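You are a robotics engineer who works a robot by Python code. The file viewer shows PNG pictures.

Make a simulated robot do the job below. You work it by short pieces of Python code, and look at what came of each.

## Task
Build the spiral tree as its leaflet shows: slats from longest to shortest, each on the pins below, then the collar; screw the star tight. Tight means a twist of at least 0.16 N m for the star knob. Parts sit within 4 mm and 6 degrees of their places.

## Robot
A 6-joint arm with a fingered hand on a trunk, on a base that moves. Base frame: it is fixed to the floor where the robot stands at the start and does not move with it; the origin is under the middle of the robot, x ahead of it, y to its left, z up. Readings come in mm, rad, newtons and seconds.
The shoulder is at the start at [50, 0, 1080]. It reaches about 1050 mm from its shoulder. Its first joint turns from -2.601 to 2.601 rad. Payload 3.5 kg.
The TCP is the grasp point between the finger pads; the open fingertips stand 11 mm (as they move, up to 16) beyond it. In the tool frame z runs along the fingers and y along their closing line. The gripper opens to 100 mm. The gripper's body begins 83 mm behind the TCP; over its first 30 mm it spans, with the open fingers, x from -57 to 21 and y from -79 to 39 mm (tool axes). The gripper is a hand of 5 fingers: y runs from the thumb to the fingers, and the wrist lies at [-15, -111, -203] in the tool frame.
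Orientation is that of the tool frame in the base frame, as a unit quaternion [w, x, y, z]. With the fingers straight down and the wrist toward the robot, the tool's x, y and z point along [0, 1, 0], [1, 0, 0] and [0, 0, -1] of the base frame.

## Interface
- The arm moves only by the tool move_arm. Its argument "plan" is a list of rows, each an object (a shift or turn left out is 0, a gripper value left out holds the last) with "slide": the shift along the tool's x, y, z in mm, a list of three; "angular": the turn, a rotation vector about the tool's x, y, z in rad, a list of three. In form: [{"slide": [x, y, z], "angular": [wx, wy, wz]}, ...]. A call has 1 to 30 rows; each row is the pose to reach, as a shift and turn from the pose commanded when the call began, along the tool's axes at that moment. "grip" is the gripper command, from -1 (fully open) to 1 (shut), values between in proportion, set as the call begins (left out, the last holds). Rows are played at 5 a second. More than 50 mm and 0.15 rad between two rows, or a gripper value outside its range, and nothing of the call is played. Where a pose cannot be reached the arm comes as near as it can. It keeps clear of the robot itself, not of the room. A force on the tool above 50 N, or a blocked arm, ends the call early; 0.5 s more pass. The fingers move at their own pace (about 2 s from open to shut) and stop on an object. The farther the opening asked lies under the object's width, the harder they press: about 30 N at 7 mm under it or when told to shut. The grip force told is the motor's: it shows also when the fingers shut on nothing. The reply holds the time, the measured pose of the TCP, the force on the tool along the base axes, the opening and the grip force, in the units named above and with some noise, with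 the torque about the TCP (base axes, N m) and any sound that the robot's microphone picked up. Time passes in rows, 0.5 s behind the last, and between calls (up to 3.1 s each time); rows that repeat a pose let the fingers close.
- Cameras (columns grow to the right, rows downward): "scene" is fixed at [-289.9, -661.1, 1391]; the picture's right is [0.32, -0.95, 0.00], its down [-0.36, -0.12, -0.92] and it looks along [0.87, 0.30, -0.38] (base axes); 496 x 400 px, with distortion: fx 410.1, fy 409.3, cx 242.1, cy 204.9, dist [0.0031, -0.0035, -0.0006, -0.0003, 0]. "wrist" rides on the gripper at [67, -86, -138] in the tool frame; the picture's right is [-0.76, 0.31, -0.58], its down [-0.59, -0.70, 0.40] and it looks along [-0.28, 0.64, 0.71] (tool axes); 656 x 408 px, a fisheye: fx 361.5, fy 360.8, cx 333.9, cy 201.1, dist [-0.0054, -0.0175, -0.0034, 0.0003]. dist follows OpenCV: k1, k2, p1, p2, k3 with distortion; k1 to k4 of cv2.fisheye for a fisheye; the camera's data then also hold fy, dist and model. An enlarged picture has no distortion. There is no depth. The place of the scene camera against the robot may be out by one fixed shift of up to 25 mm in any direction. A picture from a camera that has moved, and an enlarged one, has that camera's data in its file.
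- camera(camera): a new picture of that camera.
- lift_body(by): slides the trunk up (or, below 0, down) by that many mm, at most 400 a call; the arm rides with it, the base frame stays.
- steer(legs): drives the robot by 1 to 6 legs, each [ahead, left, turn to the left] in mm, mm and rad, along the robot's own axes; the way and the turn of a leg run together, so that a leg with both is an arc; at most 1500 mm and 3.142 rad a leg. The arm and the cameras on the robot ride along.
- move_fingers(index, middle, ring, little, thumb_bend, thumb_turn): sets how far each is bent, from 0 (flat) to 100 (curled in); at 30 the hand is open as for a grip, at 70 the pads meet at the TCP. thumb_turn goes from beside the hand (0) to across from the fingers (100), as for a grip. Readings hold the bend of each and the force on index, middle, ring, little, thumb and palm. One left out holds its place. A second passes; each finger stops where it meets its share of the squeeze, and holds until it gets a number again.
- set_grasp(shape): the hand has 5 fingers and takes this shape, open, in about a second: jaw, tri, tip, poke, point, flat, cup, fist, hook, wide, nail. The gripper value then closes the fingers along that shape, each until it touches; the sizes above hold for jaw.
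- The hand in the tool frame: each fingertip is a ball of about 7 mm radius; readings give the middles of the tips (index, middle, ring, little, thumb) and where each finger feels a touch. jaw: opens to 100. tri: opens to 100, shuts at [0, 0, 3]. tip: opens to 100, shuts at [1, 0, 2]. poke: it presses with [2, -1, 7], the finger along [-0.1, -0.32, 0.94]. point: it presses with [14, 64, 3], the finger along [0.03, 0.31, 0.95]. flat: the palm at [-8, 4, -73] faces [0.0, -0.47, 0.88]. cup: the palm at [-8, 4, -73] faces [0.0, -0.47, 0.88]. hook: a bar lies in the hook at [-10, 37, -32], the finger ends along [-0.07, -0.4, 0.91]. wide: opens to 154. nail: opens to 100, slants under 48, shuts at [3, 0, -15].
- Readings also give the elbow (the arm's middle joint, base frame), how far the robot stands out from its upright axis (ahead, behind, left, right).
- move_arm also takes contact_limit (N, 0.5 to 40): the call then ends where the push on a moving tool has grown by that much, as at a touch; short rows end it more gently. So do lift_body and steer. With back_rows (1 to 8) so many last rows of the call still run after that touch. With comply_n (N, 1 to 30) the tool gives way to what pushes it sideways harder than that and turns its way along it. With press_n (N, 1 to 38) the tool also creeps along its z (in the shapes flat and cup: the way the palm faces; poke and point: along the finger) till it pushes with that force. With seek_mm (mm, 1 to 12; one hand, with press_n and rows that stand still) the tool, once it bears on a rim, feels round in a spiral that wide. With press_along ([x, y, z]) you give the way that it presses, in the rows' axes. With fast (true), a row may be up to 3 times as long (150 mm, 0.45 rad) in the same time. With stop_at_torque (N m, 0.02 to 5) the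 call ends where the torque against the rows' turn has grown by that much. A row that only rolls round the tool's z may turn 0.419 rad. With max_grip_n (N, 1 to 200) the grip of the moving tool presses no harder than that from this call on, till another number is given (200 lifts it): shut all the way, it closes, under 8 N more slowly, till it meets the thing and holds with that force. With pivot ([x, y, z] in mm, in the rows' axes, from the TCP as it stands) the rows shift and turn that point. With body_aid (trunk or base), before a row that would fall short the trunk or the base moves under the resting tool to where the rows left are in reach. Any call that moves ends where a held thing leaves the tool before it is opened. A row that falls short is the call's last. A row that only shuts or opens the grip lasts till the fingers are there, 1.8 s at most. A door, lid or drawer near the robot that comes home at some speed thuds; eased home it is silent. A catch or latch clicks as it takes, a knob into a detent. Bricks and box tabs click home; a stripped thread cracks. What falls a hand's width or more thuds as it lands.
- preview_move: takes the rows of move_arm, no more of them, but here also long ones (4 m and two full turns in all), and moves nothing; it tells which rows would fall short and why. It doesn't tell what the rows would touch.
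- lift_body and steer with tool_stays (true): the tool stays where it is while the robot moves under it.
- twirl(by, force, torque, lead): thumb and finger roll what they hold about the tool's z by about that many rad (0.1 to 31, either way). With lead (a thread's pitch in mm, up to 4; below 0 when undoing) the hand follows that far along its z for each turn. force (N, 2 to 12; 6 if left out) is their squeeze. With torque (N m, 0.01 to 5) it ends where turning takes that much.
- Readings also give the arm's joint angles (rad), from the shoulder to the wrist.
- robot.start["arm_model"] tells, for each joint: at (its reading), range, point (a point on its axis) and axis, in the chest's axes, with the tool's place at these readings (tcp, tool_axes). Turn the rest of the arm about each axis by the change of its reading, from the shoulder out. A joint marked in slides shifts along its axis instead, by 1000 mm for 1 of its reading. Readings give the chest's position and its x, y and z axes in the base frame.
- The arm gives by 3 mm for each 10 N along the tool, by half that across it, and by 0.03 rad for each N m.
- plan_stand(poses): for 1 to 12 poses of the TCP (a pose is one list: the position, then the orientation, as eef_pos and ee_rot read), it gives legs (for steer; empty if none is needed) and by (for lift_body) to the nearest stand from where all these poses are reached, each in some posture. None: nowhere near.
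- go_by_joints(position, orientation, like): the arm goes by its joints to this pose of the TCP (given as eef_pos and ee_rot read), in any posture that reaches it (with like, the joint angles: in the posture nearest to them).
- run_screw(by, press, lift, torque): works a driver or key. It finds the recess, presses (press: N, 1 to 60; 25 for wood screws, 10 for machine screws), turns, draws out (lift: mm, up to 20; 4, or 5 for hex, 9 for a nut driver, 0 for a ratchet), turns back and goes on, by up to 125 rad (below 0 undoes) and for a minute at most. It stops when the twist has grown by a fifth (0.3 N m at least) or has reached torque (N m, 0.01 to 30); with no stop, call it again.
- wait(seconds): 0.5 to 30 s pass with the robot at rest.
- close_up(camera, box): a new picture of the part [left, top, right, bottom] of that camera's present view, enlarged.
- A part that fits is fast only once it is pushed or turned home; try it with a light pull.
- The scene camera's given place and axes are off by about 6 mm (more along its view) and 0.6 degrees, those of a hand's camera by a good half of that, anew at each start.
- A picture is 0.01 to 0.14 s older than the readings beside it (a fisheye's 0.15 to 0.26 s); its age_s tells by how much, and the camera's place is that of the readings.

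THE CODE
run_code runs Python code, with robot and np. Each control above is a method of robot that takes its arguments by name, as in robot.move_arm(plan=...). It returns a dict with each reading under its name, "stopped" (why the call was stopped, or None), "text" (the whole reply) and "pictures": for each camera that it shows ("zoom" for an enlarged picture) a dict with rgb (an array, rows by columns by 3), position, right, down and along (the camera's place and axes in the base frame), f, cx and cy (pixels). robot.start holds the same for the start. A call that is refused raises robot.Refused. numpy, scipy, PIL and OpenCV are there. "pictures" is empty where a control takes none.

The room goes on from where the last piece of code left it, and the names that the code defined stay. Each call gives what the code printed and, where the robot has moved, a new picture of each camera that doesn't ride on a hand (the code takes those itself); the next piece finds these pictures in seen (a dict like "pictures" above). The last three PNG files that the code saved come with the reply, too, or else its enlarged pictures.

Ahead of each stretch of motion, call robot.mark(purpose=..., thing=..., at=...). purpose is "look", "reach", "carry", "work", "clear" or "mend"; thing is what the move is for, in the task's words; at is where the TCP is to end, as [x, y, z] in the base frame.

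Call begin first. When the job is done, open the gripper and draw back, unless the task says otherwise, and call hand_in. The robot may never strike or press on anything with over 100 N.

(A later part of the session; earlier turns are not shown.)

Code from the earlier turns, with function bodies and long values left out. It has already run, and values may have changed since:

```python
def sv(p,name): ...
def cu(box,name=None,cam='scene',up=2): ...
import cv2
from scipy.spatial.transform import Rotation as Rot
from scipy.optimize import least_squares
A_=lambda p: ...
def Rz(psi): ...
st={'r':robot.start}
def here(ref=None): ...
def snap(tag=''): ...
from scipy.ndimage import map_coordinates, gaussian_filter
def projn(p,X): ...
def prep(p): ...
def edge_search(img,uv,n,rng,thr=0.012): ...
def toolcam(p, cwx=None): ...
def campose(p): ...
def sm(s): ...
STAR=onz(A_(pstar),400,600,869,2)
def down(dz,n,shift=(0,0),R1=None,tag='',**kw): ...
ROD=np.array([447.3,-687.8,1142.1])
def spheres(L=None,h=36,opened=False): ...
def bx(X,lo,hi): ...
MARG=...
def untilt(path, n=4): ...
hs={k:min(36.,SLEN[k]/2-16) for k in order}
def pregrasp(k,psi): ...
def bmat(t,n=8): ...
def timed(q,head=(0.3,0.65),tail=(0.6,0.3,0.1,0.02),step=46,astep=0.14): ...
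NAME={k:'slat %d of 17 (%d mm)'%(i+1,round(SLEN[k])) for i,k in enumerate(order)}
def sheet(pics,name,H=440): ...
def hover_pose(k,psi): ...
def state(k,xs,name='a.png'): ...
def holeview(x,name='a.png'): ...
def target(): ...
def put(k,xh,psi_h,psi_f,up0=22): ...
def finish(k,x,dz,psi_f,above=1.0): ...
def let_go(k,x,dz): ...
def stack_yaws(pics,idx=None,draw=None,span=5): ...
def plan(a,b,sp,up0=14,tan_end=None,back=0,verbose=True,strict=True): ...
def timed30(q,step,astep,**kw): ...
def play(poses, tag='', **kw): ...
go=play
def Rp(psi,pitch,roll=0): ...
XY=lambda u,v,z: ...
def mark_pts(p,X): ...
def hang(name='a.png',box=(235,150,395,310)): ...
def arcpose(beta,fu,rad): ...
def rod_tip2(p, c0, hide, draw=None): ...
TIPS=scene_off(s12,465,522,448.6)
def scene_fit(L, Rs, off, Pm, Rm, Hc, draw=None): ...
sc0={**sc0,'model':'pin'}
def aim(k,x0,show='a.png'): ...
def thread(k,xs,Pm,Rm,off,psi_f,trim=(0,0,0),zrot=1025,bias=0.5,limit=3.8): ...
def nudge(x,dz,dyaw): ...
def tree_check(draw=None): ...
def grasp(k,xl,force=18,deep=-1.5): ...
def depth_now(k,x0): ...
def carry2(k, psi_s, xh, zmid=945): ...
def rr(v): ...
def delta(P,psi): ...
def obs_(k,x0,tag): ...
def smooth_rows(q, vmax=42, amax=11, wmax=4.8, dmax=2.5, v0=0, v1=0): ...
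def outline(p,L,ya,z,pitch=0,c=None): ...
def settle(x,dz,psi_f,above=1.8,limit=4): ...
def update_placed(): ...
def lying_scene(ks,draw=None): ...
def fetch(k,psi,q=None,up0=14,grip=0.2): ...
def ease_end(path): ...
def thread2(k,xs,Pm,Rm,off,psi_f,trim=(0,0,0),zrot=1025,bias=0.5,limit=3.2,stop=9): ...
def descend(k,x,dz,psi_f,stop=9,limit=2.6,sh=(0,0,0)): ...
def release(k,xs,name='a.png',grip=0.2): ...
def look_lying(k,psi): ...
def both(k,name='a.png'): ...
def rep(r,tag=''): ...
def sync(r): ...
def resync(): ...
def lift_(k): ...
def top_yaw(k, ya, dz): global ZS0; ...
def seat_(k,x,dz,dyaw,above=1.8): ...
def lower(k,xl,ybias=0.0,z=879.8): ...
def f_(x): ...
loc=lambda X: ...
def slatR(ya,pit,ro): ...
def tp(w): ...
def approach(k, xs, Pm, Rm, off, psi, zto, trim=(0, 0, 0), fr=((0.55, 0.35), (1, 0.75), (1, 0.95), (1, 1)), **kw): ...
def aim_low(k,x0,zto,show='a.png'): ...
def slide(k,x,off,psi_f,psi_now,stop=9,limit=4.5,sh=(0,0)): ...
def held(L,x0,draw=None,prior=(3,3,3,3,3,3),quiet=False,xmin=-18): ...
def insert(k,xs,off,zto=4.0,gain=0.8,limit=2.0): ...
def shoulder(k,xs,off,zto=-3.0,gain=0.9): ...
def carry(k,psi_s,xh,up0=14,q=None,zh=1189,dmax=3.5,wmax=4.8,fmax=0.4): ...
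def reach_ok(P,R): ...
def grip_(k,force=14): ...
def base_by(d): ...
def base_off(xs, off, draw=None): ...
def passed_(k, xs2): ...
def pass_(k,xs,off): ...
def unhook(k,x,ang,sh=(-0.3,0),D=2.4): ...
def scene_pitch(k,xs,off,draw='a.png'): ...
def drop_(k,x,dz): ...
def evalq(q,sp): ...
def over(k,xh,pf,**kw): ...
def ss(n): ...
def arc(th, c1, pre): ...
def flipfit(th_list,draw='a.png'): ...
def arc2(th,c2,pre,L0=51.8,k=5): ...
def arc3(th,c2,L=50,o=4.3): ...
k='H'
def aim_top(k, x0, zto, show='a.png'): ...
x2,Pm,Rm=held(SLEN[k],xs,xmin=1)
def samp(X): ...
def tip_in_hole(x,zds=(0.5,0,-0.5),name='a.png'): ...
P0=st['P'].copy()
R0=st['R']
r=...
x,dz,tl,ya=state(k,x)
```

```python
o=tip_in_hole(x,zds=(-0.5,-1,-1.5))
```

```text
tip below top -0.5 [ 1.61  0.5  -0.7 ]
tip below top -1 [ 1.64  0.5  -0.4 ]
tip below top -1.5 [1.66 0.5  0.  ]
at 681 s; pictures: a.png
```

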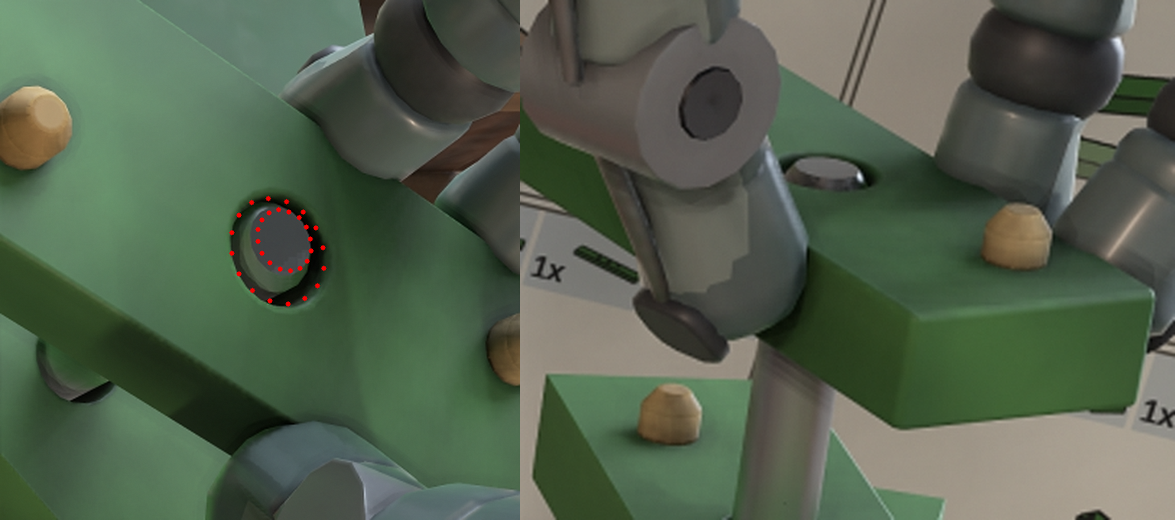

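```python
P0=st['P'].copy(); R0=st['R']; piv=R0.apply(x[:3]); ex=Rz(32.5).apply([1,0,0]); rows=[]
for f,z in ((0.6,0.3),(1,1.3),(1,3),(1,6),(1,10),(1,13),(1,14.5)):
    Dr=Rot.from_rotvec(ex*np.radians(1.3*f))*Rot.from_euler('z',0.6*f,degrees=True); rows.append((P0+piv-Dr.apply(piv)+np.array([0.3,-0.5,0])*f-[0,0,z],Dr*R0))
r=go(rows,'slide',contact_limit=4.2)
x,dz,tl,ya=state(k,x); print(r['finger forces'])
```

```text
slide t 683.2 P [ 435.6 -696.6 1125.1] dP [-0.58 -1.07 -0.79] dR [ 0.22 -0.32 -0.02] yaw 31.8 F [-0.7, -0.5, -0.4] T [-0.01, -0.01, 0.0] w 20.0 gf 14.2 
held [12.44 -0.27  1.65 -1.76  1.24 -1.84] [(44, 0.93), (45, 1.0), (47, 0.94), (28, 1.0), (77, 0.69)] hole [ 447.37 -688.83 1125.35] tilt [-0.65  2.09] yaw 33.4
over seat 7.0
[8.1, 5.8, 0.1, 0.0, 12.9, 0.1]
at 683 s; pictures: scene, a.png
```

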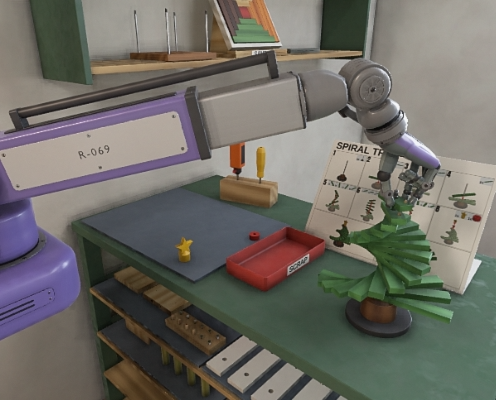

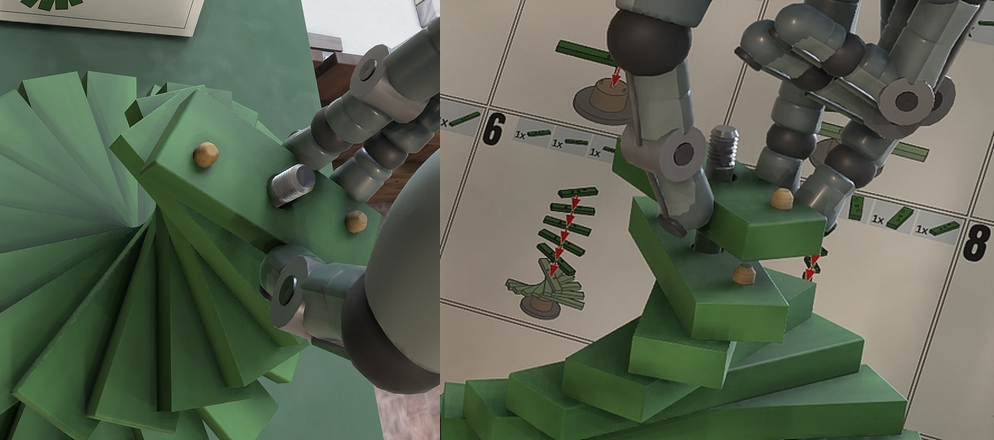

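```python
P0=st['P'].copy(); R0=st['R']; piv=R0.apply(x[:3]); ey=Rz(33.4).apply([0,1,0]); rows=[]
for f,z in ((0.6,1.2),(1,3),(1,5),(1,6.3),(1,6.8)):
    Dr=Rot.from_rotvec(ey*np.radians(-1.3*f))*Rot.from_euler('z',0.15*f,degrees=True); rows.append((P0+piv-Dr.apply(piv)-[0,0,z],Dr*R0))
r=go(rows,'seat',contact_limit=4)
x,dz,tl,ya=state(k,x); print(r['finger forces'],r.get('touch'))
```

```text
seat t 684.4 P [ 436.3 -697.6 1119.4] dP [ 0.07 -2.06  0.02] dR [ 0.37 -0.26 -0.37] yaw 31.6 F [1.6, -0.3, -0.1] T [0.0, -0.03, 0.01] w 20.0 gf 14.4 
held [12.54  0.11  1.56 -0.8   2.14 -1.21] [(40, 0.8), (48, 1.0), (47, 0.89), (28, 1.0), (76, 0.61)] hole [ 448.51 -688.7  1119.26] tilt [0.57 1.87] yaw 32.9
over seat 1.0
[8.2, 5.9, 0.1, 0.0, 12.9, 0.0] [[9.9, 10.8, 3.9], [-8.8, 11.7, 3.1], None, None, [1.0, -15.2, 3.6]]
at 684 s; pictures: scene, a.png
```

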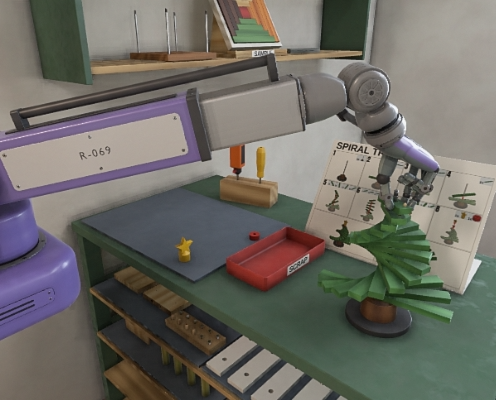

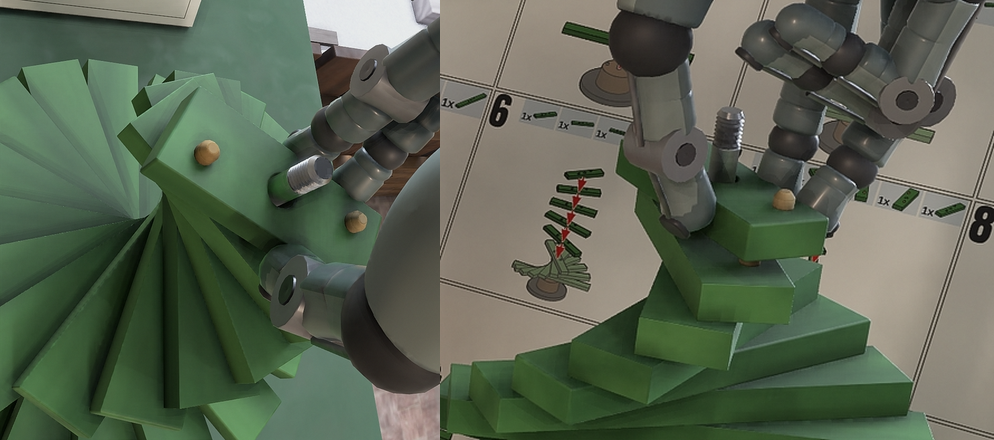

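```python
r=nudge(x,1.2,0.2)
drop_(k,x,1.0)
```

```text
nudge t 685.2 P [ 436.  -696.2 1118.6] dP [-0.26 -0.63  0.42] dR [0.25 0.18 0.12] yaw 32.3 F [0.5, -1.4, -0.1] T [-0.05, 0.0, 0.01] w 19.2 gf 14.2 
open t 686.8 P [ 436.1 -696.4 1118.8] dP [-0.16 -0.83  0.62] dR [0.25 0.18 0.12] yaw 32.3 F [-0.3, 0.7, -0.3] T [0.01, 0.02, -0.02] w 36.5 gf 0.0 
held [12.5  -0.85  4.17 -1.97  0.02  1.1 ] [(47, 0.83), (52, 1.0), (51, 0.9), (28, 1.0), (70, 0.53)] hole [ 446.86 -688.61 1114.79] tilt [-0.5  -0.85] yaw 31.0
over seat -2.9
SEATED H
at 687 s; pictures: scene, a.png
```

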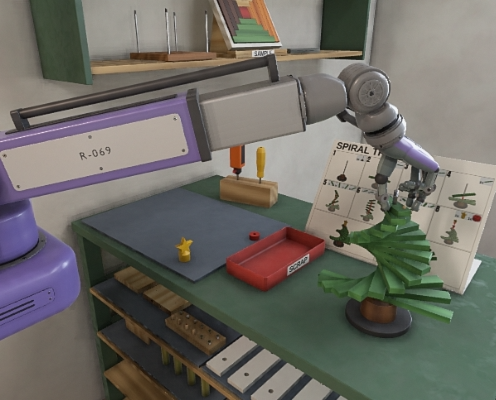

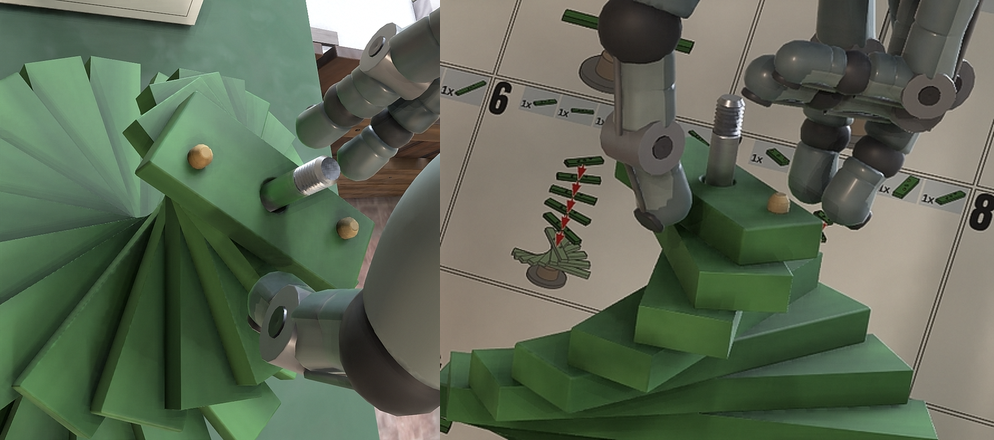

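```python
def samp_(p,img,X): v=projn(p,X); return np.stack([map_coordinates(img[...,ch],v.T[::-1],order=1,mode='nearest') for ch in range(3)],1)
def cyl_edges(p,c,Ro,Hh,ri,up=np.array([0,0,1.]),n=48):
    # top rim, hole rim, near bottom rim and the two sides of a cylinder whose top centre is c
    a=np.cross(up,[0,1,0.]); a/=np.linalg.norm(a); b=np.cross(up,a); w=np.array(p['position'])-c; a0=np.arctan2(w@b,w@a)
    cir=lambda A:(np.cos(A)[:,None]*a+np.sin(A)[:,None]*b,-np.sin(A)[:,None]*a+np.cos(A)[:,None]*b)
    r1,t1=cir(a0+np.linspace(0,2*np.pi,n,endpoint=False)); r2,t2=cir(a0+np.linspace(-1.25,1.25,n//2)); r3,t3=cir(a0+np.linspace(0,2*np.pi,n//2,endpoint=False))
    hs_=np.arccos(Ro/np.hypot(w@a,w@b)); r4,_=cir(a0+np.repeat([-hs_,hs_],6)); z4=np.tile(np.linspace(0.2,0.8,6),2)
    X=np.vstack([c+r1*Ro,c+r2*Ro-up*Hh,c+r3*ri,c+r4*Ro-up*Hh*z4[:,None]]); T=np.vstack([t1,t2,t3,np.tile(up,(12,1))])
    return X,T,np.r_[[0]*n,[1]*(n//2),[2]*(n//2),[3]*12]
def fit_cyl(pics,x0,sg,rngs=(12,7,4,2.5),upz=1,draw=None,keep=None):
    x=np.array(x0,float); xp=x.copy(); imgs=[prep(p) for p in pics]
    def E(p,x): up=Rot.from_rotvec(np.radians([x[6],x[7],0])).apply([0,0,upz]); return cyl_edges(p,x[:3],x[3],x[4],x[5],up)
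    for rng in rngs:
        M=[]
        for p,img in zip(pics,imgs):
            X,T,lab=E(p,x); u=projn(p,X); tg=projn(p,X+0.1*T)-u; tg/=np.linalg.norm(tg,axis=1)[:,None]; n=np.stack([-tg[:,1],tg[:,0]],1); d,ok=edge_search(img,u,n,rng)
            if keep is not None: ok=ok&keep(X)
            M.append((u+d[:,None]*n,n,ok))
        r_=lambda x:np.concatenate([((projn(p,E(p,x)[0])-m)*n).sum(1)[ok]/0.5 for p,(m,n,ok) in zip(pics,M)])
        def rr(x): e_=r_(x); return np.r_[np.sign(e_)*np.sqrt(np.log1p(e_**2)),(x-xp)/sg]
        x=least_squares(rr,x,x_scale=np.minimum(sg,1)).x
    e_=r_(x); labs=np.concatenate([lab[ok] for m,n,ok in M]); q={int(l):(int((labs==l).sum()),round(float(np.mean(np.abs(e_[labs==l])<2)),2)) for l in np.unique(labs)}
    if draw:
        ims=[]
        for p in pics:
            im=cv2.resize(np.asarray(p['rgb']).astype('uint8'),None,fx=1.5,fy=1.5,interpolation=cv2.INTER_CUBIC)
            for u,v in (projn(p,E(p,x)[0])+0.5)*1.5-0.5: cv2.circle(im,(int(round(u)),int(round(v))),2,(0,255,255),-1)
            ims.append(im)
        sheet(ims,draw,H=520)
    return x,q
c=projn(A_(sc0),np.array([695,-345,877.]))[0]; pc=A_(cu([int(c[0]-20),int(c[1]-16),int(c[0]+21),int(c[1]+17)]))
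best=None
for dx,dy in [(0,0),(4,0),(-4,0),(0,3),(0,-3)]:
    xc,q=fit_cyl([pc],[695+dx,-345+dy,883.3,14.5,14,4.6,0,0],[8,8,0.01,2,2,0.5,0.01,0.01]); s_=sum(n*f for n,f in q.values())
    if best is None or s_>best[0]: best=(s_,xc,q)
xc,q=fit_cyl([pc],best[1],[8,8,0.01,2,2,0.5,0.01,0.01],draw='a.png'); print(xc,q)
c=projn(A_(sc0),np.array([*STAR[:2],900.]))[0]; sv(cu([int(c[0]-22),int(c[1]-20),int(c[0]+22),int(c[1]+20)]),'b.png')
sv(cu([390,190,496,290]),'c.png')
```

```text
[ 693.91 -345.79  883.3    14.68   13.82    4.33   -0.      0.  ] {0: (48, 0.88), 1: (24, 1.0), 2: (24, 0.96), 3: (11, 1.0)}
at 687 s; pictures: a.png, b.png, c.png
```

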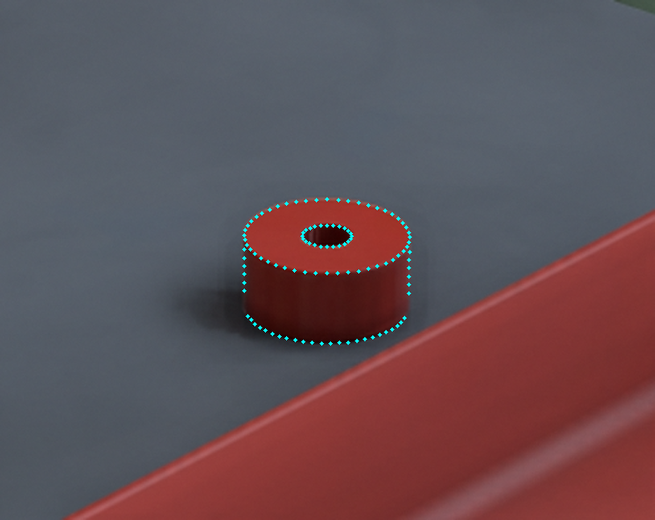

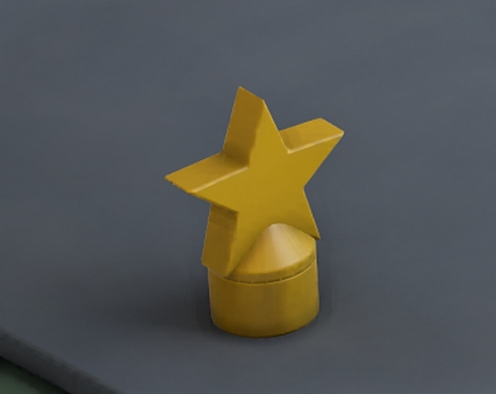

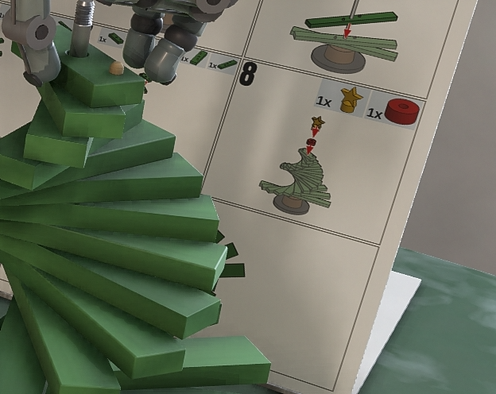

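```python
resync(); COL=np.array([693.9,-345.8,883.3]); psi=32
MARG['in']=30; q=plan(here(),[COL[0],COL[1],909,psi],spheres(),up0=34,back=0,tan_end=[0,0,1,0]); MARG['in']=50
print(q[::45].round(0))
rows=smooth_rows(q,vmax=42,amax=11); print(len(rows))
robot.mark(purpose='reach',thing='collar',at=[694,-346,881])
r=go(untilt(rows),'to collar',grip=0.08)
Pm,Rm=campose(snap()); c=projn(A_(snap()),COL-[0,0,6])[0]; pz=cu([int(c[0]-50),int(c[1]-50),int(c[0]+50),int(c[1]+50)],cam='wrist'); Pm,Rm=campose(pz)
c0=Rm.inv().apply(COL-Pm); best=None
for dx,dy in [(0,0),(2,0),(-2,0),(0,2),(0,-2)]:
    xc,q=fit_cyl([toolcam(pz)],[c0[0]+dx,c0[1]+dy,c0[2],14.8,14,4.5,0,0],[4,4,0.5,0.5,1,0.5,0.3,0.3],upz=-1,rngs=(16,8,4,2.5)); s_=sum(n*f for n,f in q.values())
    if best is None or s_>best[0]: best=(s_,xc,q)
xc,q=fit_cyl([toolcam(pz)],best[1],[4,4,0.5,0.5,1,0.5,0.3,0.3],upz=-1,rngs=(4,2.5),draw='a.png'); print(c0,xc,q)
```

```text
plan cost 767 len 710 {'rod': 14, 'tray': 22, 'mat': 9, 'tree': 24, 'in': 30, 'pitch': 44}  
[[ 436. -696. 1118.   32.]
 [ 442. -689. 1166.   32.]
 [ 478. -646. 1180.   32.]
 [ 532. -575. 1141.   32.]
 [ 579. -512. 1087.   32.]
 [ 599. -485. 1063.   32.]
 [ 602. -480. 1058.   32.]
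 [ 608. -473. 1052.   32.]
 [ 622. -453. 1034.   32.]
 [ 644. -421. 1008.   32.]
 [ 670. -382.  976.   32.]
 [ 691. -351.  935.   32.]]
25
to collar t 692.8 P [ 696.3 -346.3  912.1] dP [ 2.4 -0.5  3.1] dR [ 0.03 -0.11  0.05] yaw 32.0 F [0.4, 0.1, -0.9] T [0.0, -0.01, -0.02] w 47.6 gf 0.0 
[-2.59 -0.62 28.31] [-4.8   0.57 28.3  14.84 13.83  4.44  1.15  0.94] {0: (41, 0.73), 1: (8, 0.75), 2: (18, 0.89), 3: (8, 1.0)}
at 693 s; pictures: scene, a.png
```

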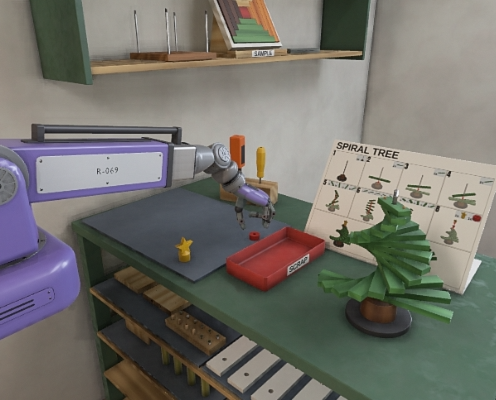

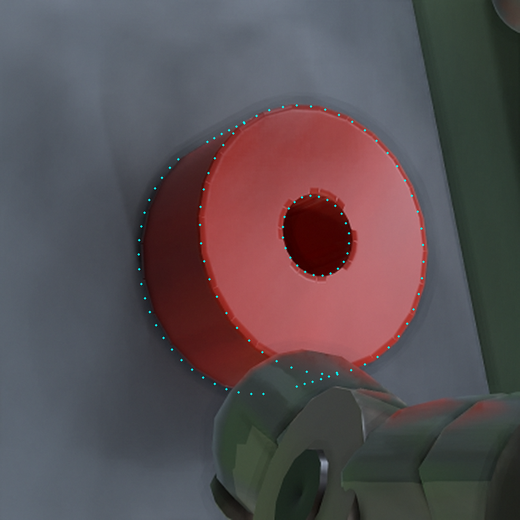

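```python
k='col'; hs[k]=-0.6; NAME[k]='collar'
lower(k,np.r_[xc[:3],0,0,0],ybias=-0.8,z=880.4)
grip_(k,14)
robot.mark(purpose='carry',thing='collar',at=[447,-688,1130])
P0=st['P'].copy(); r=play([(P0+[0,0,z],st['R']) for z in (3,7,9)],'lift'); print(r['finger forces'],r.get('touch'))
def held_col(x0,draw=None):
    pz=cu([275,205,375,305],cam='wrist'); Pm,Rm=campose(pz); best=None; tc=toolcam(pz)
    keep=lambda X:~((X[:,1]<-7)&(X[:,0]<9))
    for d in [(0,0,0),(1,0,0),(-1,0,0),(0,1,0),(0,-1,0),(0,0,1.5),(0,0,-1.5)]:
        xi=np.array(x0,float); xi[:3]+=d
        x,q=fit_cyl([tc],xi,[2,0.7,2,0.01,0.01,0.3,2,2],upz=-1,rngs=(14,8,4,2.5),keep=keep); s_=sum(n*f for n,f in q.values())
        if best is None or s_>best[0]: best=(s_,x,q)
    s_,x,q=best
    if draw: fit_cyl([tc],x,[2,0.7,2,0.01,0.01,0.3,2,2],upz=-1,rngs=(2.5,),keep=keep,draw=draw)
    print('collar',x,q,'hole',Pm+Rm.apply(x[:3])); return x,Pm,Rm
t=r['touch']; yc=((t[0][1]+t[1][1])/2+2.0+t[4][1])/2
xh,Pm,Rm=held_col([-0.3,yc,-1.5,14.85,13.85,4.45,0,0],'b.png'); both(k)
```

```text
down t 694.3 P [ 690.8 -350.7  881.8] dP [-0.   -1.35  4.26] dR [ 0.03 -0.11  0.05] yaw 32.0 F [-1.4, 0.9, 4.7] T [0.15, 0.06, 0.0] w 50.1 gf 11.8 
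[0.0, 0.3, 0.1, 0.1, 3.9, 0.0] [None, [-13.3, 31.4, 12.5], None, None, [4.2, -33.3, 12.4]]
grip t 696.3 P [ 691.5 -350.6  880.2] dP [ 0.7  -1.25  2.09] dR [ 0.03 -0.11  0.05] yaw 32.0 F [-0.4, 0.2, 1.1] T [0.0, 0.0, 0.01] w 22.6 gf 9.5 
[7.4, 1.2, 0.0, 0.0, 7.9, 0.0] [[8.2, 22.1, 3.8], [-2.2, 10.9, 2.1], None, None, [1.9, -5.9, -0.4]]
wait t 696.8 P [ 691.5 -350.6  880.2] dP [ 0.7  -1.25  2.09] dR [ 0.03 -0.11  0.05] yaw 32.0 F [-1.6, -0.9, 0.3] T [0.03, 0.01, 0.02] w 22.2 gf 9.7 
[7.5, 1.1, 0.0, 0.1, 7.9, 0.0]
wait t 697.3 P [ 691.6 -350.6  880.1] dP [ 0.8  -1.25  1.99] dR [ 0.03 -0.11  0.05] yaw 32.0 F [-0.5, 0.4, 1.4] T [0.01, 0.03, 0.0] w 22.3 gf 9.3 
[7.7, 1.0, 0.0, 0.0, 8.2, 0.0]
lift t 698.4 P [ 690.  -351.   887.9] dP [-0.8  -1.65  0.79] dR [ 0.03 -0.11  0.05] yaw 32.0 F [-0.4, 0.1, 0.6] T [-0.01, -0.03, 0.0] w 20.9 gf 12.2 
[8.8, 1.2, 0.0, 0.1, 9.2, 0.0] [[7.9, 24.1, 4.1], [-3.1, 11.1, 1.8], None, None, [3.2, -4.2, -1.0]]
collar [ 0.31  7.02 -1.41 14.85 13.85  4.95  2.39 -0.35] {0: (22, 0.86), 1: (7, 1.0), 2: (14, 0.93), 3: (9, 0.89)} hole [ 696.05 -356.16  890.86]
at 698 s; pictures: scene, b.png, a.png
```

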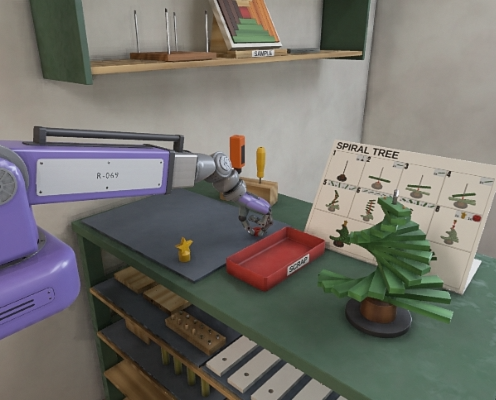

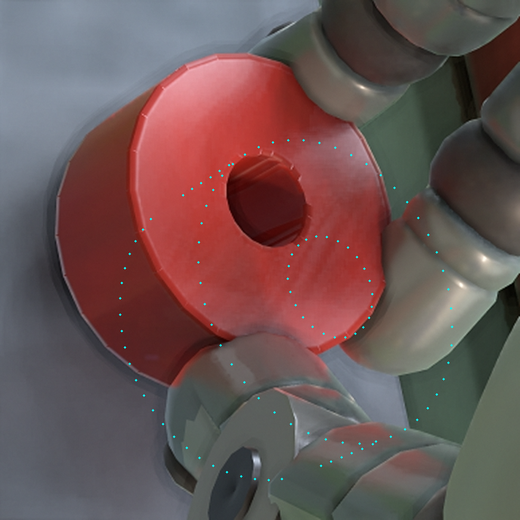

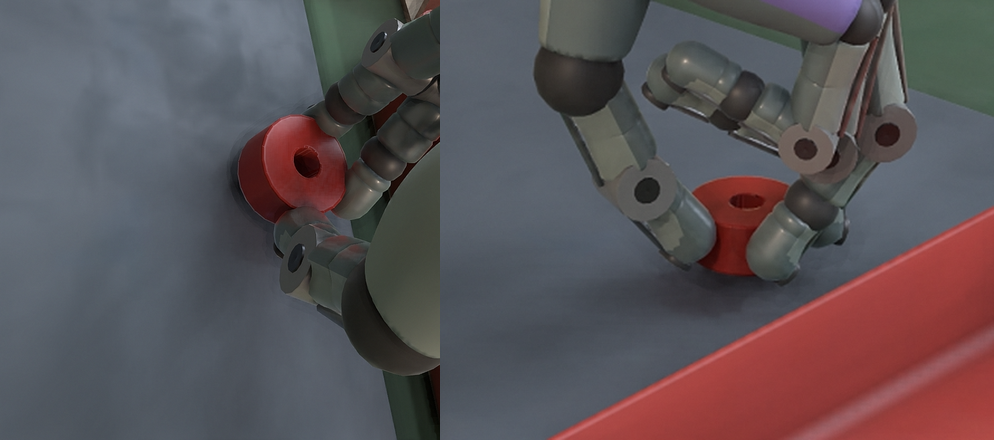

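```python
robot.mark(purpose='mend',thing='collar',at=[690,-351,881])
P0=st['P'].copy(); r=play([(P0-[0,0,z],st['R']) for z in (3,5.5,7)],'set down')
r=play([(st['P'].copy(),st['R'])],'open',grip=0.05)
P0=st['P'].copy(); d=st['R'].apply([9,7,0])
r=play([(P0+d*f+[0,0,z],st['R']) for f,z in ((0,5),(0,14),(0.4,24),(0.85,31),(1,33))],'up')
r=robot.set_grasp(shape='tip'); rep(r,'tip')
c=projn(A_(sc0),np.array([700,-350,877.]))[0]; pc=A_(cu([int(c[0]-20),int(c[1]-16),int(c[0]+21),int(c[1]+17)])); sv(pc,'b.png')
def find_col(COL,rad=(0,2,4),draw='a.png'):
    c=projn(A_(snap()),COL-[0,0,6])[0]; pz=cu([int(c[0]-52),int(c[1]-52),int(c[0]+52),int(c[1]+52)],cam='wrist'); Pm,Rm=campose(pz); tc=toolcam(pz)
    im=np.asarray(pz['rgb']).astype(float); m=(im[...,0]>1.6*im[...,1])&(im[...,0]>120)
    c0=Rm.inv().apply(COL-Pm); best=None
    for dx,dy in [(0,0)]+[(r_*np.cos(a),r_*np.sin(a)) for r_ in rad[1:] for a in np.arange(6)*np.pi/3]:
        xc,q=fit_cyl([tc],[c0[0]+dx,c0[1]+dy,c0[2],14.85,13.85,4.45,0,0],[4,4,0.5,0.3,0.3,0.3,0.1,0.1],upz=-1,rngs=(16,8,4,2.5)); s_=sum(n*f for n,f in q.values())
        if best is None or s_>best[0]: best=(s_,xc,q)
    xc,q=fit_cyl([tc],best[1],[4,4,0.5,0.3,0.3,0.3,0.1,0.1],upz=-1,rngs=(4,2.5),draw=draw); print(c0,xc,q,Pm+Rm.apply(xc[:3])); return xc
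xc=find_col(np.array([702,-352,883.3]))
```

```text
set down t 699.3 P [ 690.5 -351.5  880.7] dP [-0.3  -2.15  0.59] dR [0.   0.   0.05] yaw 32.0 F [0.4, 0.1, 0.1] T [0.02, 0.0, 0.0] w 21.0 gf 15.0 
open t 701.1 P [ 690.4 -351.6  880.2] dP [-0.4  -2.25  0.09] dR [ 0.03 -0.11  0.05] yaw 32.0 F [-0.3, 0.1, 0.6] T [0.04, -0.03, 0.0] w 52.9 gf 0.0 
up t 702.6 P [ 704.  -351.4  914.8] dP [ 1.85 -0.89  1.69] dR [0.   0.   0.05] yaw 32.0 F [0.2, -0.6, 0.1] T [0.01, 0.0, 0.0] w 50.9 gf 0.0 
tip t 703.5 P [ 703.9 -351.5  914.7] dP [ 1.75 -0.99  1.59] dR [ 0.03 -0.11  0.05] yaw 32.0 F [0.2, -0.5, 0.6] T [0.02, 0.0, -0.01] w 99.9 gf 0.1 
[-1.05 -0.34 32.74] [ 2.    3.31 32.88 14.57 13.74  3.77  0.05 -0.03] {0: (21, 0.62), 1: (13, 0.92), 2: (12, 0.83), 3: (6, 1.0)} [ 706.52 -353.47  883.18]
at 703 s; pictures: scene, b.png, a.png
```

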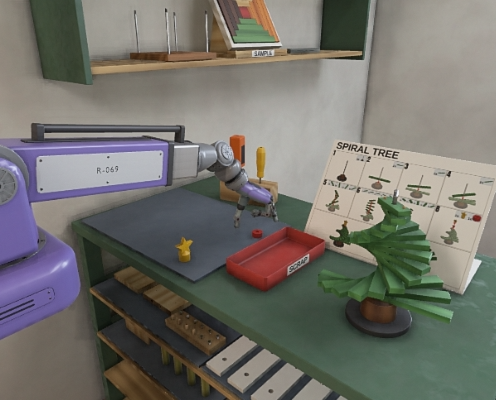

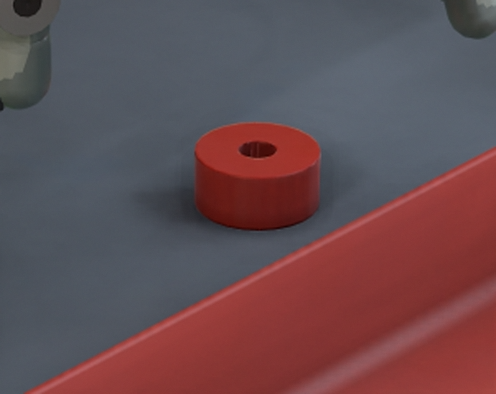

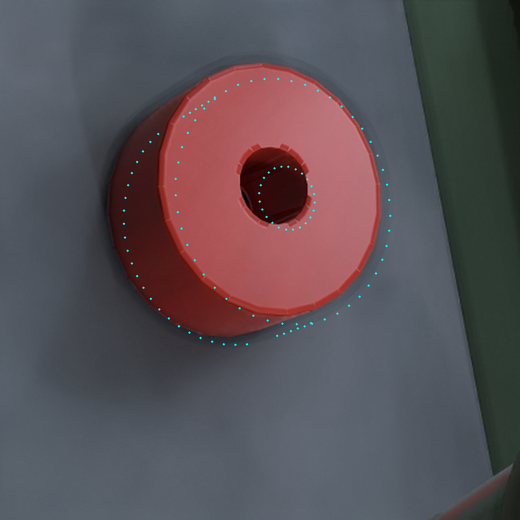

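```python
def grid_cyl(tc,x0,span=7,step=0.5,upz=-1,keep=None,axes=(0,1)):
    im=cv2.GaussianBlur(np.asarray(tc['rgb']).astype('float32'),(0,0),2.5); gx=cv2.Sobel(im,cv2.CV_32F,1,0); gy=cv2.Sobel(im,cv2.CV_32F,0,1)
    x0=np.array(x0,float); up=Rot.from_rotvec(np.radians([x0[6],x0[7],0])).apply([0,0,upz]); X,T,lab=cyl_edges(tc,x0[:3],x0[3],x0[4],x0[5],up)
    if keep is not None: m=keep(X); X,T=X[m],T[m]
    u=projn(tc,X); tg=projn(tc,X+0.1*T)-u; tg/=np.linalg.norm(tg,axis=1)[:,None]; n=np.stack([-tg[:,1],tg[:,0]],1); best=(-1,); H_,W_=im.shape[:2]
    for a in np.arange(-span,span+.01,step):
        for b in np.arange(-span,span+.01,step):
            d=np.zeros(3); d[axes[0]]=a; d[axes[1]]=b; v=np.clip(np.round(projn(tc,X+d)).astype(int),0,[W_-1,H_-1])
            g=np.linalg.norm(gx[v[:,1],v[:,0]]*n[:,:1]+gy[v[:,1],v[:,0]]*n[:,1:],axis=1); s_=np.sqrt(np.minimum(g,60)).mean()
            if s_>best[0]: best=(s_,d)
    x0[:3]+=best[1]; return x0
def find_col(COL,draw='a.png'):
    c=projn(A_(snap()),COL-[0,0,6])[0]; pz=cu([int(c[0]-52),int(c[1]-52),int(c[0]+52),int(c[1]+52)],cam='wrist'); Pm,Rm=campose(pz); tc=toolcam(pz)
    c0=Rm.inv().apply(COL-Pm); xi=grid_cyl(tc,[*c0,14.85,13.85,4.5,0,0])
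    xc,q=fit_cyl([tc],xi,[4,4,0.5,0.5,0.5,0.3,0.1,0.1],upz=-1,rngs=(6,4,2.5),draw=draw); print(c0,xc,q,Pm+Rm.apply(xc[:3])); return xc
xc=find_col(np.array([706,-353,883.3]))
xs_,q=fit_cyl([pc],grid_cyl(pc,[706,-353,883.3,14.7,13.85,4.4,0,0],upz=1),[8,8,0.01,2,2,0.5,0.01,0.01],rngs=(6,4,2.5)); print(xs_,q)
```

```text
[ 1.81  2.63 32.76] [ 4.18  3.69 32.79 14.97 13.29  4.53  0.05 -0.  ] {0: (48, 1.0), 1: (22, 0.91), 2: (24, 1.0), 3: (12, 0.92)} [ 708.58 -352.64  883.28]
[ 711.06 -348.93  883.3    14.69   13.82    4.28    0.      0.  ] {0: (47, 0.85), 1: (24, 1.0), 2: (24, 0.96), 3: (12, 1.0)}
at 703 s; pictures: a.png
```

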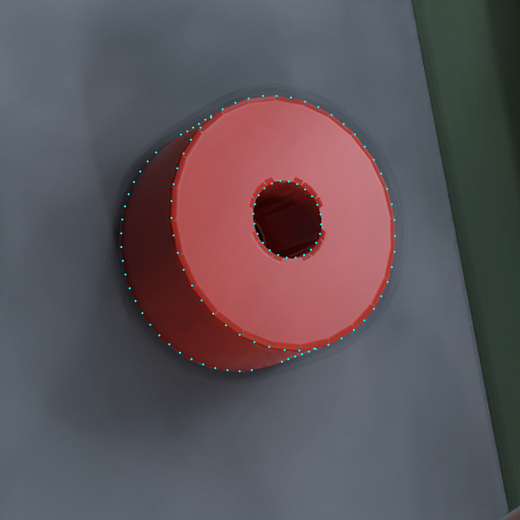

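```python
R1=st['R']; P1=st['P']+st['R'].apply(xc[:3])-R1.apply([0.4,-1.0,0])
zm=(st['r']['eef_pos'][2]+campose(snap())[0][2])/2; P1[2]=st['P'][2]-(zm-881.3)
robot.mark(purpose='mend',thing='collar',at=P1.tolist())
P0=st['P'].copy()
rows=[(np.r_[P0[:2]+(P1-P0)[:2]*fh,P0[2]+(P1-P0)[2]*fz],R1) for fh,fz in [(0.2,0.01),(0.5,0.05),(0.8,0.14),(1,0.3),(1,0.52),(1,0.76),(1,0.93),(1,1)]]
r=play(rows,'down',grip=0.1); print(r['finger forces'],r.get('touch'),r['fingertips'])
def held_col(x0,draw=None,span=3,sg=(2,1.0,1.5,0.01,0.01,0.01,3,3)):
    pz=cu([265,195,375,305],cam='wrist'); Pm,Rm=campose(pz); tc=toolcam(pz); x0=np.array(x0,float)
    keep=lambda X:~((X[:,1]<x0[1]-7)&(X[:,0]<x0[0]+9))
    xi=grid_cyl(tc,x0,span=span,keep=keep,axes=(0,2))
    x,q=fit_cyl([tc],xi,sg,upz=-1,rngs=(10,6,4,2.5),keep=keep,draw=draw)
    print('collar',x,q,'hole',Pm+Rm.apply(x[:3])); return x,Pm,Rm
xh,Pm,Rm=held_col([0.4,-1,-2,14.97,13.6,4.53,0,0],'b.png',sg=(2,2,0.5,0.01,0.01,0.01,0.1,0.1)); both(k)
```

```text
down t 705.6 P [ 709.5 -352.   880.4] dP [1.66 0.49 1.37] dR [ 0.03 -0.11  0.05] yaw 32.0 F [0.2, -0.3, 2.7] T [0.07, 0.04, -0.02] w 42.0 gf 0.0 
[0.0, 0.1, 0.0, 0.0, 2.5, 0.1] [None, None, None, None, [3.9, -31.1, 12.1]] [[0.8, 28.6, 4.8], [-9.0, -11.0, -32.1], [-23.6, -17.4, -40.2], [-32.9, -14.5, -49.5], [0.3, -27.5, 3.3]]
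collar [-1.31 -1.27 -0.76 14.97 13.6   4.54 -0.07 -0.08] {0: (32, 0.97), 1: (10, 0.8), 2: (24, 0.92), 3: (6, 1.0)} hole [ 709.33 -353.13  882.1 ]
at 706 s; pictures: scene, b.png, a.png
```

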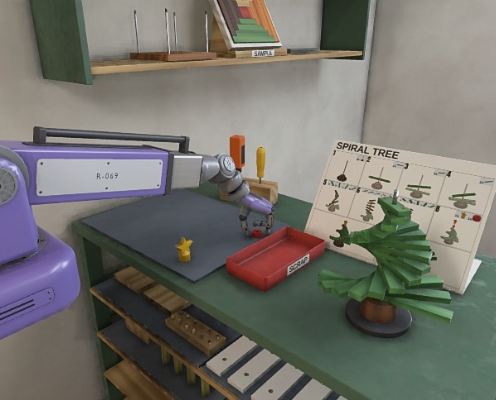

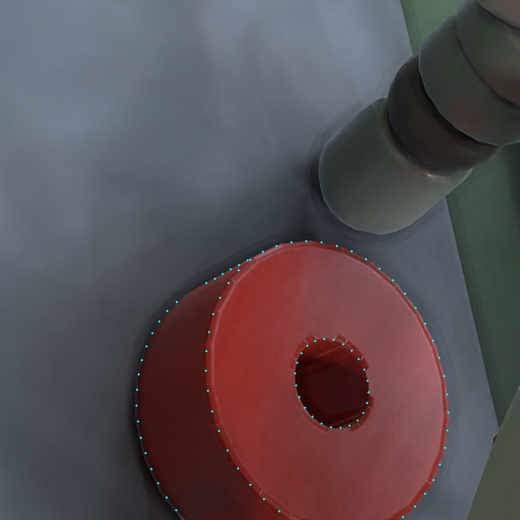

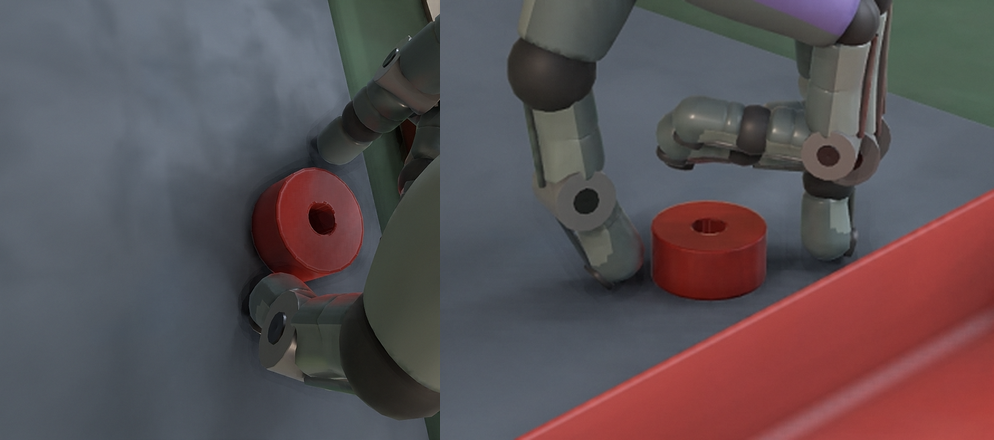

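```python
P1=st['P']+st['R'].apply([-1.6,0,0])+[0,0,0.3]
r=play([(P1,st['R'])]*7,'grip',grip=1,max_grip_n=11); print(r['finger forces'],r.get('touch'))
if r['grip_force']<9: r=robot.wait(seconds=0.5); rep(r,'wait'); print(r['finger forces'],r.get('touch'))
robot.mark(purpose='carry',thing='collar',at=[447,-688,1130])
P0=st['P'].copy(); r=play([(P0+[0,0,z],st['R']) for z in (3,7,9)],'lift'); print(r['finger forces'],r.get('touch'))
def held_col(x0,draw=None,span=3,sg=(2,1.0,1.5,0.01,0.01,0.01,3,3)):
    pz=cu([265,210,385,330],cam='wrist'); Pm,Rm=campose(pz); tc=toolcam(pz); x0=np.array(x0,float)
    keep=lambda X:~((X[:,1]<x0[1]-7)&(X[:,0]<x0[0]+9))
    xi=grid_cyl(tc,x0,span=span,keep=keep,axes=(0,2))
    x,q=fit_cyl([tc],xi,sg,upz=-1,rngs=(10,6,4,2.5),keep=keep,draw=draw)
    print('collar',x,q,'hole',Pm+Rm.apply(x[:3])); return x,Pm,Rm
t=r['touch']
xh,Pm,Rm=held_col([0.4,(t[0][1]+t[4][1])/2+0.5,-1,14.97,13.6,4.53,0,0],'b.png'); both(k)
```

```text
grip t 707.6 P [ 707.3 -353.3  881.3] dP [0.81 0.04 1.97] dR [-0.08 -0.14  0.05] yaw 32.0 F [-0.9, 0.9, 0.6] T [-0.01, 0.03, 0.01] w 26.8 gf 10.7 
[9.9, 0.0, 0.0, 0.1, 9.8, 0.0] [[1.8, 13.7, 3.0], None, None, None, [-0.2, -14.8, 2.3]]
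lift t 708.6 P [ 707.1 -354.3  890.1] dP [ 0.61 -0.96  1.77] dR [ 0.03 -0.11  0.05] yaw 32.0 F [0.4, 0.8, -0.2] T [-0.02, 0.01, 0.0] w 27.3 gf 11.0 
[9.8, 0.1, 0.1, 0.0, 9.8, 0.0] [[0.5, 12.8, 3.0], None, None, None, [0.2, -14.3, 2.1]]
collar [ 2.13  0.37 -1.98 14.97 13.6   4.53  2.27 -0.21] {0: (26, 0.81), 1: (12, 1.0), 2: (22, 1.0), 3: (5, 1.0)} hole [ 710.14 -352.68  891.33]
at 709 s; pictures: scene, b.png, a.png
```

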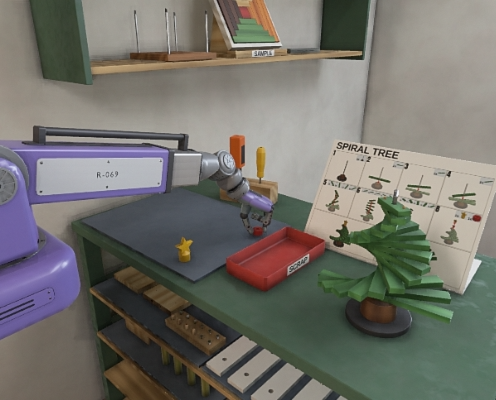

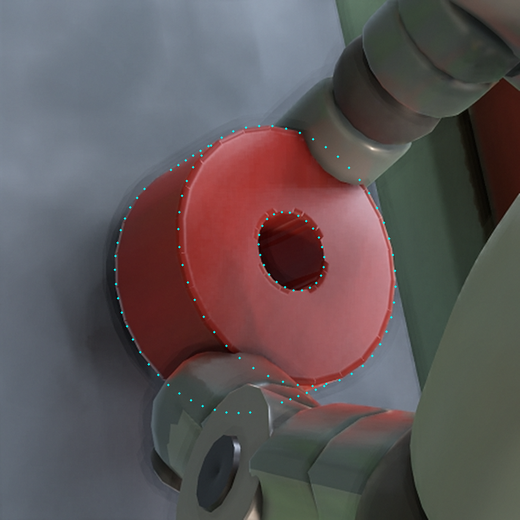

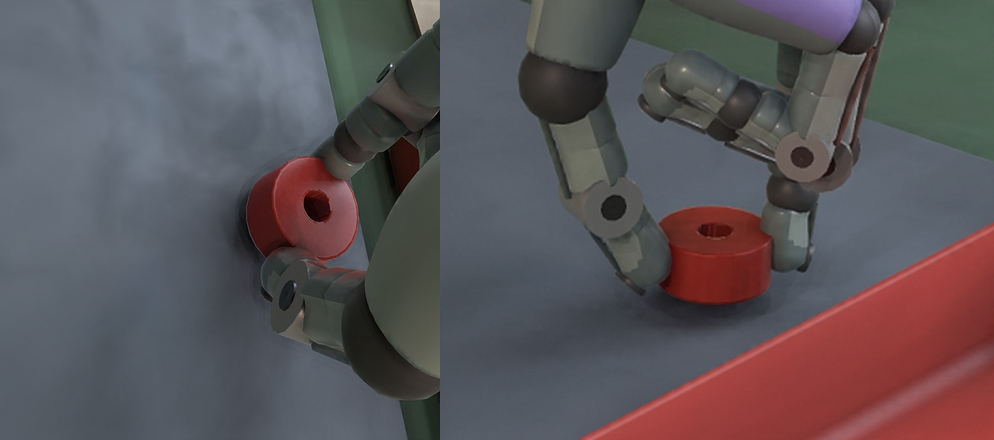

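```python
resync(); pt=32
b=[*(np.r_[ROD[:2],0]-Rz(pt).apply([xh[0],xh[1],0]))[:2]+[0.8,1.2],1178,pt]
sp=np.vstack([spheres(),[[2,0,3,14]]])
q=plan(here(),b,sp,up0=18)
for vm in (24,26,28,30,33):
    rows=smooth_rows(q,vmax=vm,amax=5)
    if len(rows)<=30: break
print(len(rows),vm)
r=go(untilt(rows),'carry'); print(r['finger forces'],r.get('touch'))
xs,Pm,Rm=held_col(xh,'b.png',span=1)
c=projn(A_(sc0),np.array([*ROD[:2],1152.]))[0]; pss=cu([int(c[0]-22),int(c[1]-22),int(c[0]+23),int(c[1]+20)]); 
c=projn(A_(snap()),ROD-[0,0,10])[0]; pzz=cu([int(c[0]-42),int(c[1]-42),int(c[0]+43),int(c[1]+43)],cam='wrist'); sheet([pzz,pss],'a.png',H=500)
```

```text
plan cost 687 len 673 {'rod': 15, 'tray': 19, 'mat': 4, 'tree': 36}  
28 24
carry t 715.4 P [ 444.6 -687.8 1176.4] dP [-1.5  -0.39 -1.6 ] dR [ 0.05  0.25 -0.42] yaw 31.6 F [0.7, 0.0, -0.2] T [0.0, 0.0, 0.04] w 27.3 gf 11.5 
[9.7, 0.1, 0.0, 0.1, 9.7, 0.0] [[0.6, 12.9, 2.8], None, None, None, [-0.6, -15.2, 1.5]]
collar [ 2.11  0.59 -1.73 14.97 13.6   4.53  1.95 -0.18] {0: (26, 0.73), 1: (10, 1.0), 2: (24, 0.96), 3: (6, 1.0)} hole [ 446.88 -685.3  1178.63]
at 715 s; pictures: scene, b.png, a.png
```

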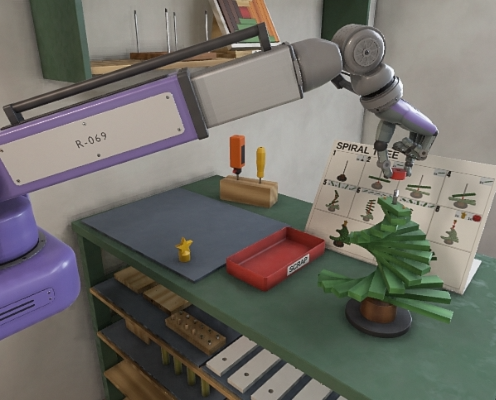

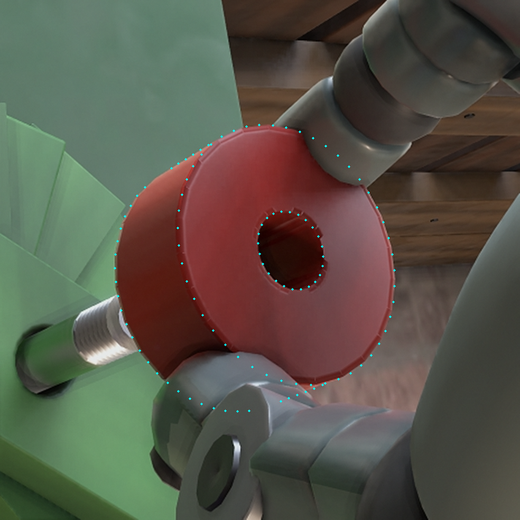

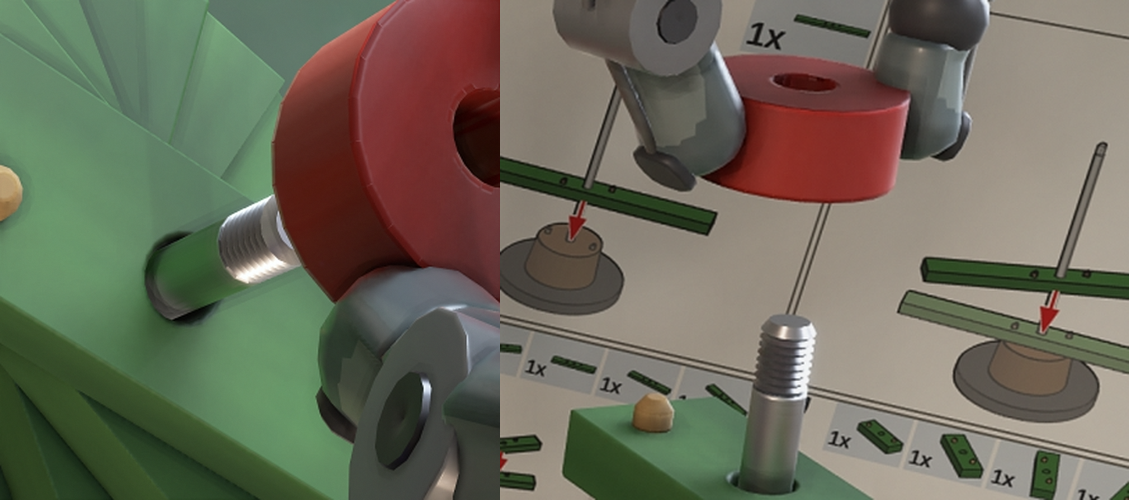

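```python
def scene_cyl(off,dims,Rm,xs,top_h=0,keepf=None):
    o=A_(sc0)['position']; C=TIPS+off; u=projn(A_(sc0),np.array([C,TIPS-[0,0,14]])); lo=u.min(0)-[17,10]; hi=u.max(0)+[17,4]; p=A_(cu([int(lo[0]),int(lo[1]),int(hi[0]),int(hi[1])]))
    up=Rm.apply(Rot.from_rotvec(np.radians([xs[6],xs[7],0])).apply([0,0,-1])); tl=np.degrees([-up[1],up[0]])
    keep=keepf or (lambda X:np.abs(X[:,1]-C[1]+1)<10.5)
    xi=grid_cyl(p,[*C,*dims,*tl],span=4,step=0.4,upz=1,keep=keep,axes=(1,2))
    x,q=fit_cyl([p],xi,[0.01,3,3,0.2,0.3,0.2,2,2],rngs=(5,3,2),keep=keep,draw='b.png'); print('scene',x[:3]-TIPS,x[3:],'tilt guess',tl,q); return x,p
def rod_lat(Hc,zto):
    c0=Hc-[0,0,zto]; c=projn(A_(snap()),c0-[0,0,18])[0]; p=A_(cu([int(c[0]-36),int(c[1]-36),int(c[0]+37),int(c[1]+37)],cam='wrist')); img=prep(p)
    hv=(c0-p['position'])[:2]; hv/=np.linalg.norm(hv); lat=np.array([-hv[1],hv[0],0]); zs=np.arange(-25,-13,0.5); ss_=np.arange(-4,4.01,0.05); sc_=[]
    for s in ss_:
        t=0
        for sg in (-1,1):
            X=c0+lat*(s+sg*3.9)+zs[:,None]*[0,0,1]; t+=np.sqrt(np.linalg.norm(samp_(p,img,X+lat*0.2)-samp_(p,img,X-lat*0.2),axis=1)).mean()
        sc_.append(t)
    s=ss_[np.argmax(sc_)]; sheet([mark_pts(p,np.vstack([c0+lat*(s+sg*3.9)+zs[::4,None]*[0,0,1] for sg in(-1,1)]))],'a.png',H=420); return -s,lat
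Hc=Pm+Rm.apply(xs[:3])
xsc,p_=scene_cyl(np.array([0,1.5,36.5]),(14.7,13.85,4.35),Rm,xs); print(rod_lat(Hc,36.5)); print(TIPS,ROD)
print(base_off(xs,np.array([0,1.5,36.5])))
```

```text
scene [ 0.    3.02 37.03] [14.48 13.97  4.36  1.41  1.52] tilt guess [1.47 1.33] {0: (26, 1.0), 1: (16, 1.0), 2: (21, 1.0)}
(np.float64(-0.09999999999998543), array([ 0.99, -0.12,  0.  ]))
[ 448.6  -685.77 1142.13] [ 447.3 -687.8 1142.1]
base: hole over base [ 0.15 -0.6 ] score 1.07
[ 0.15 -0.6 ]
at 715 s; pictures: b.png, a.png
```

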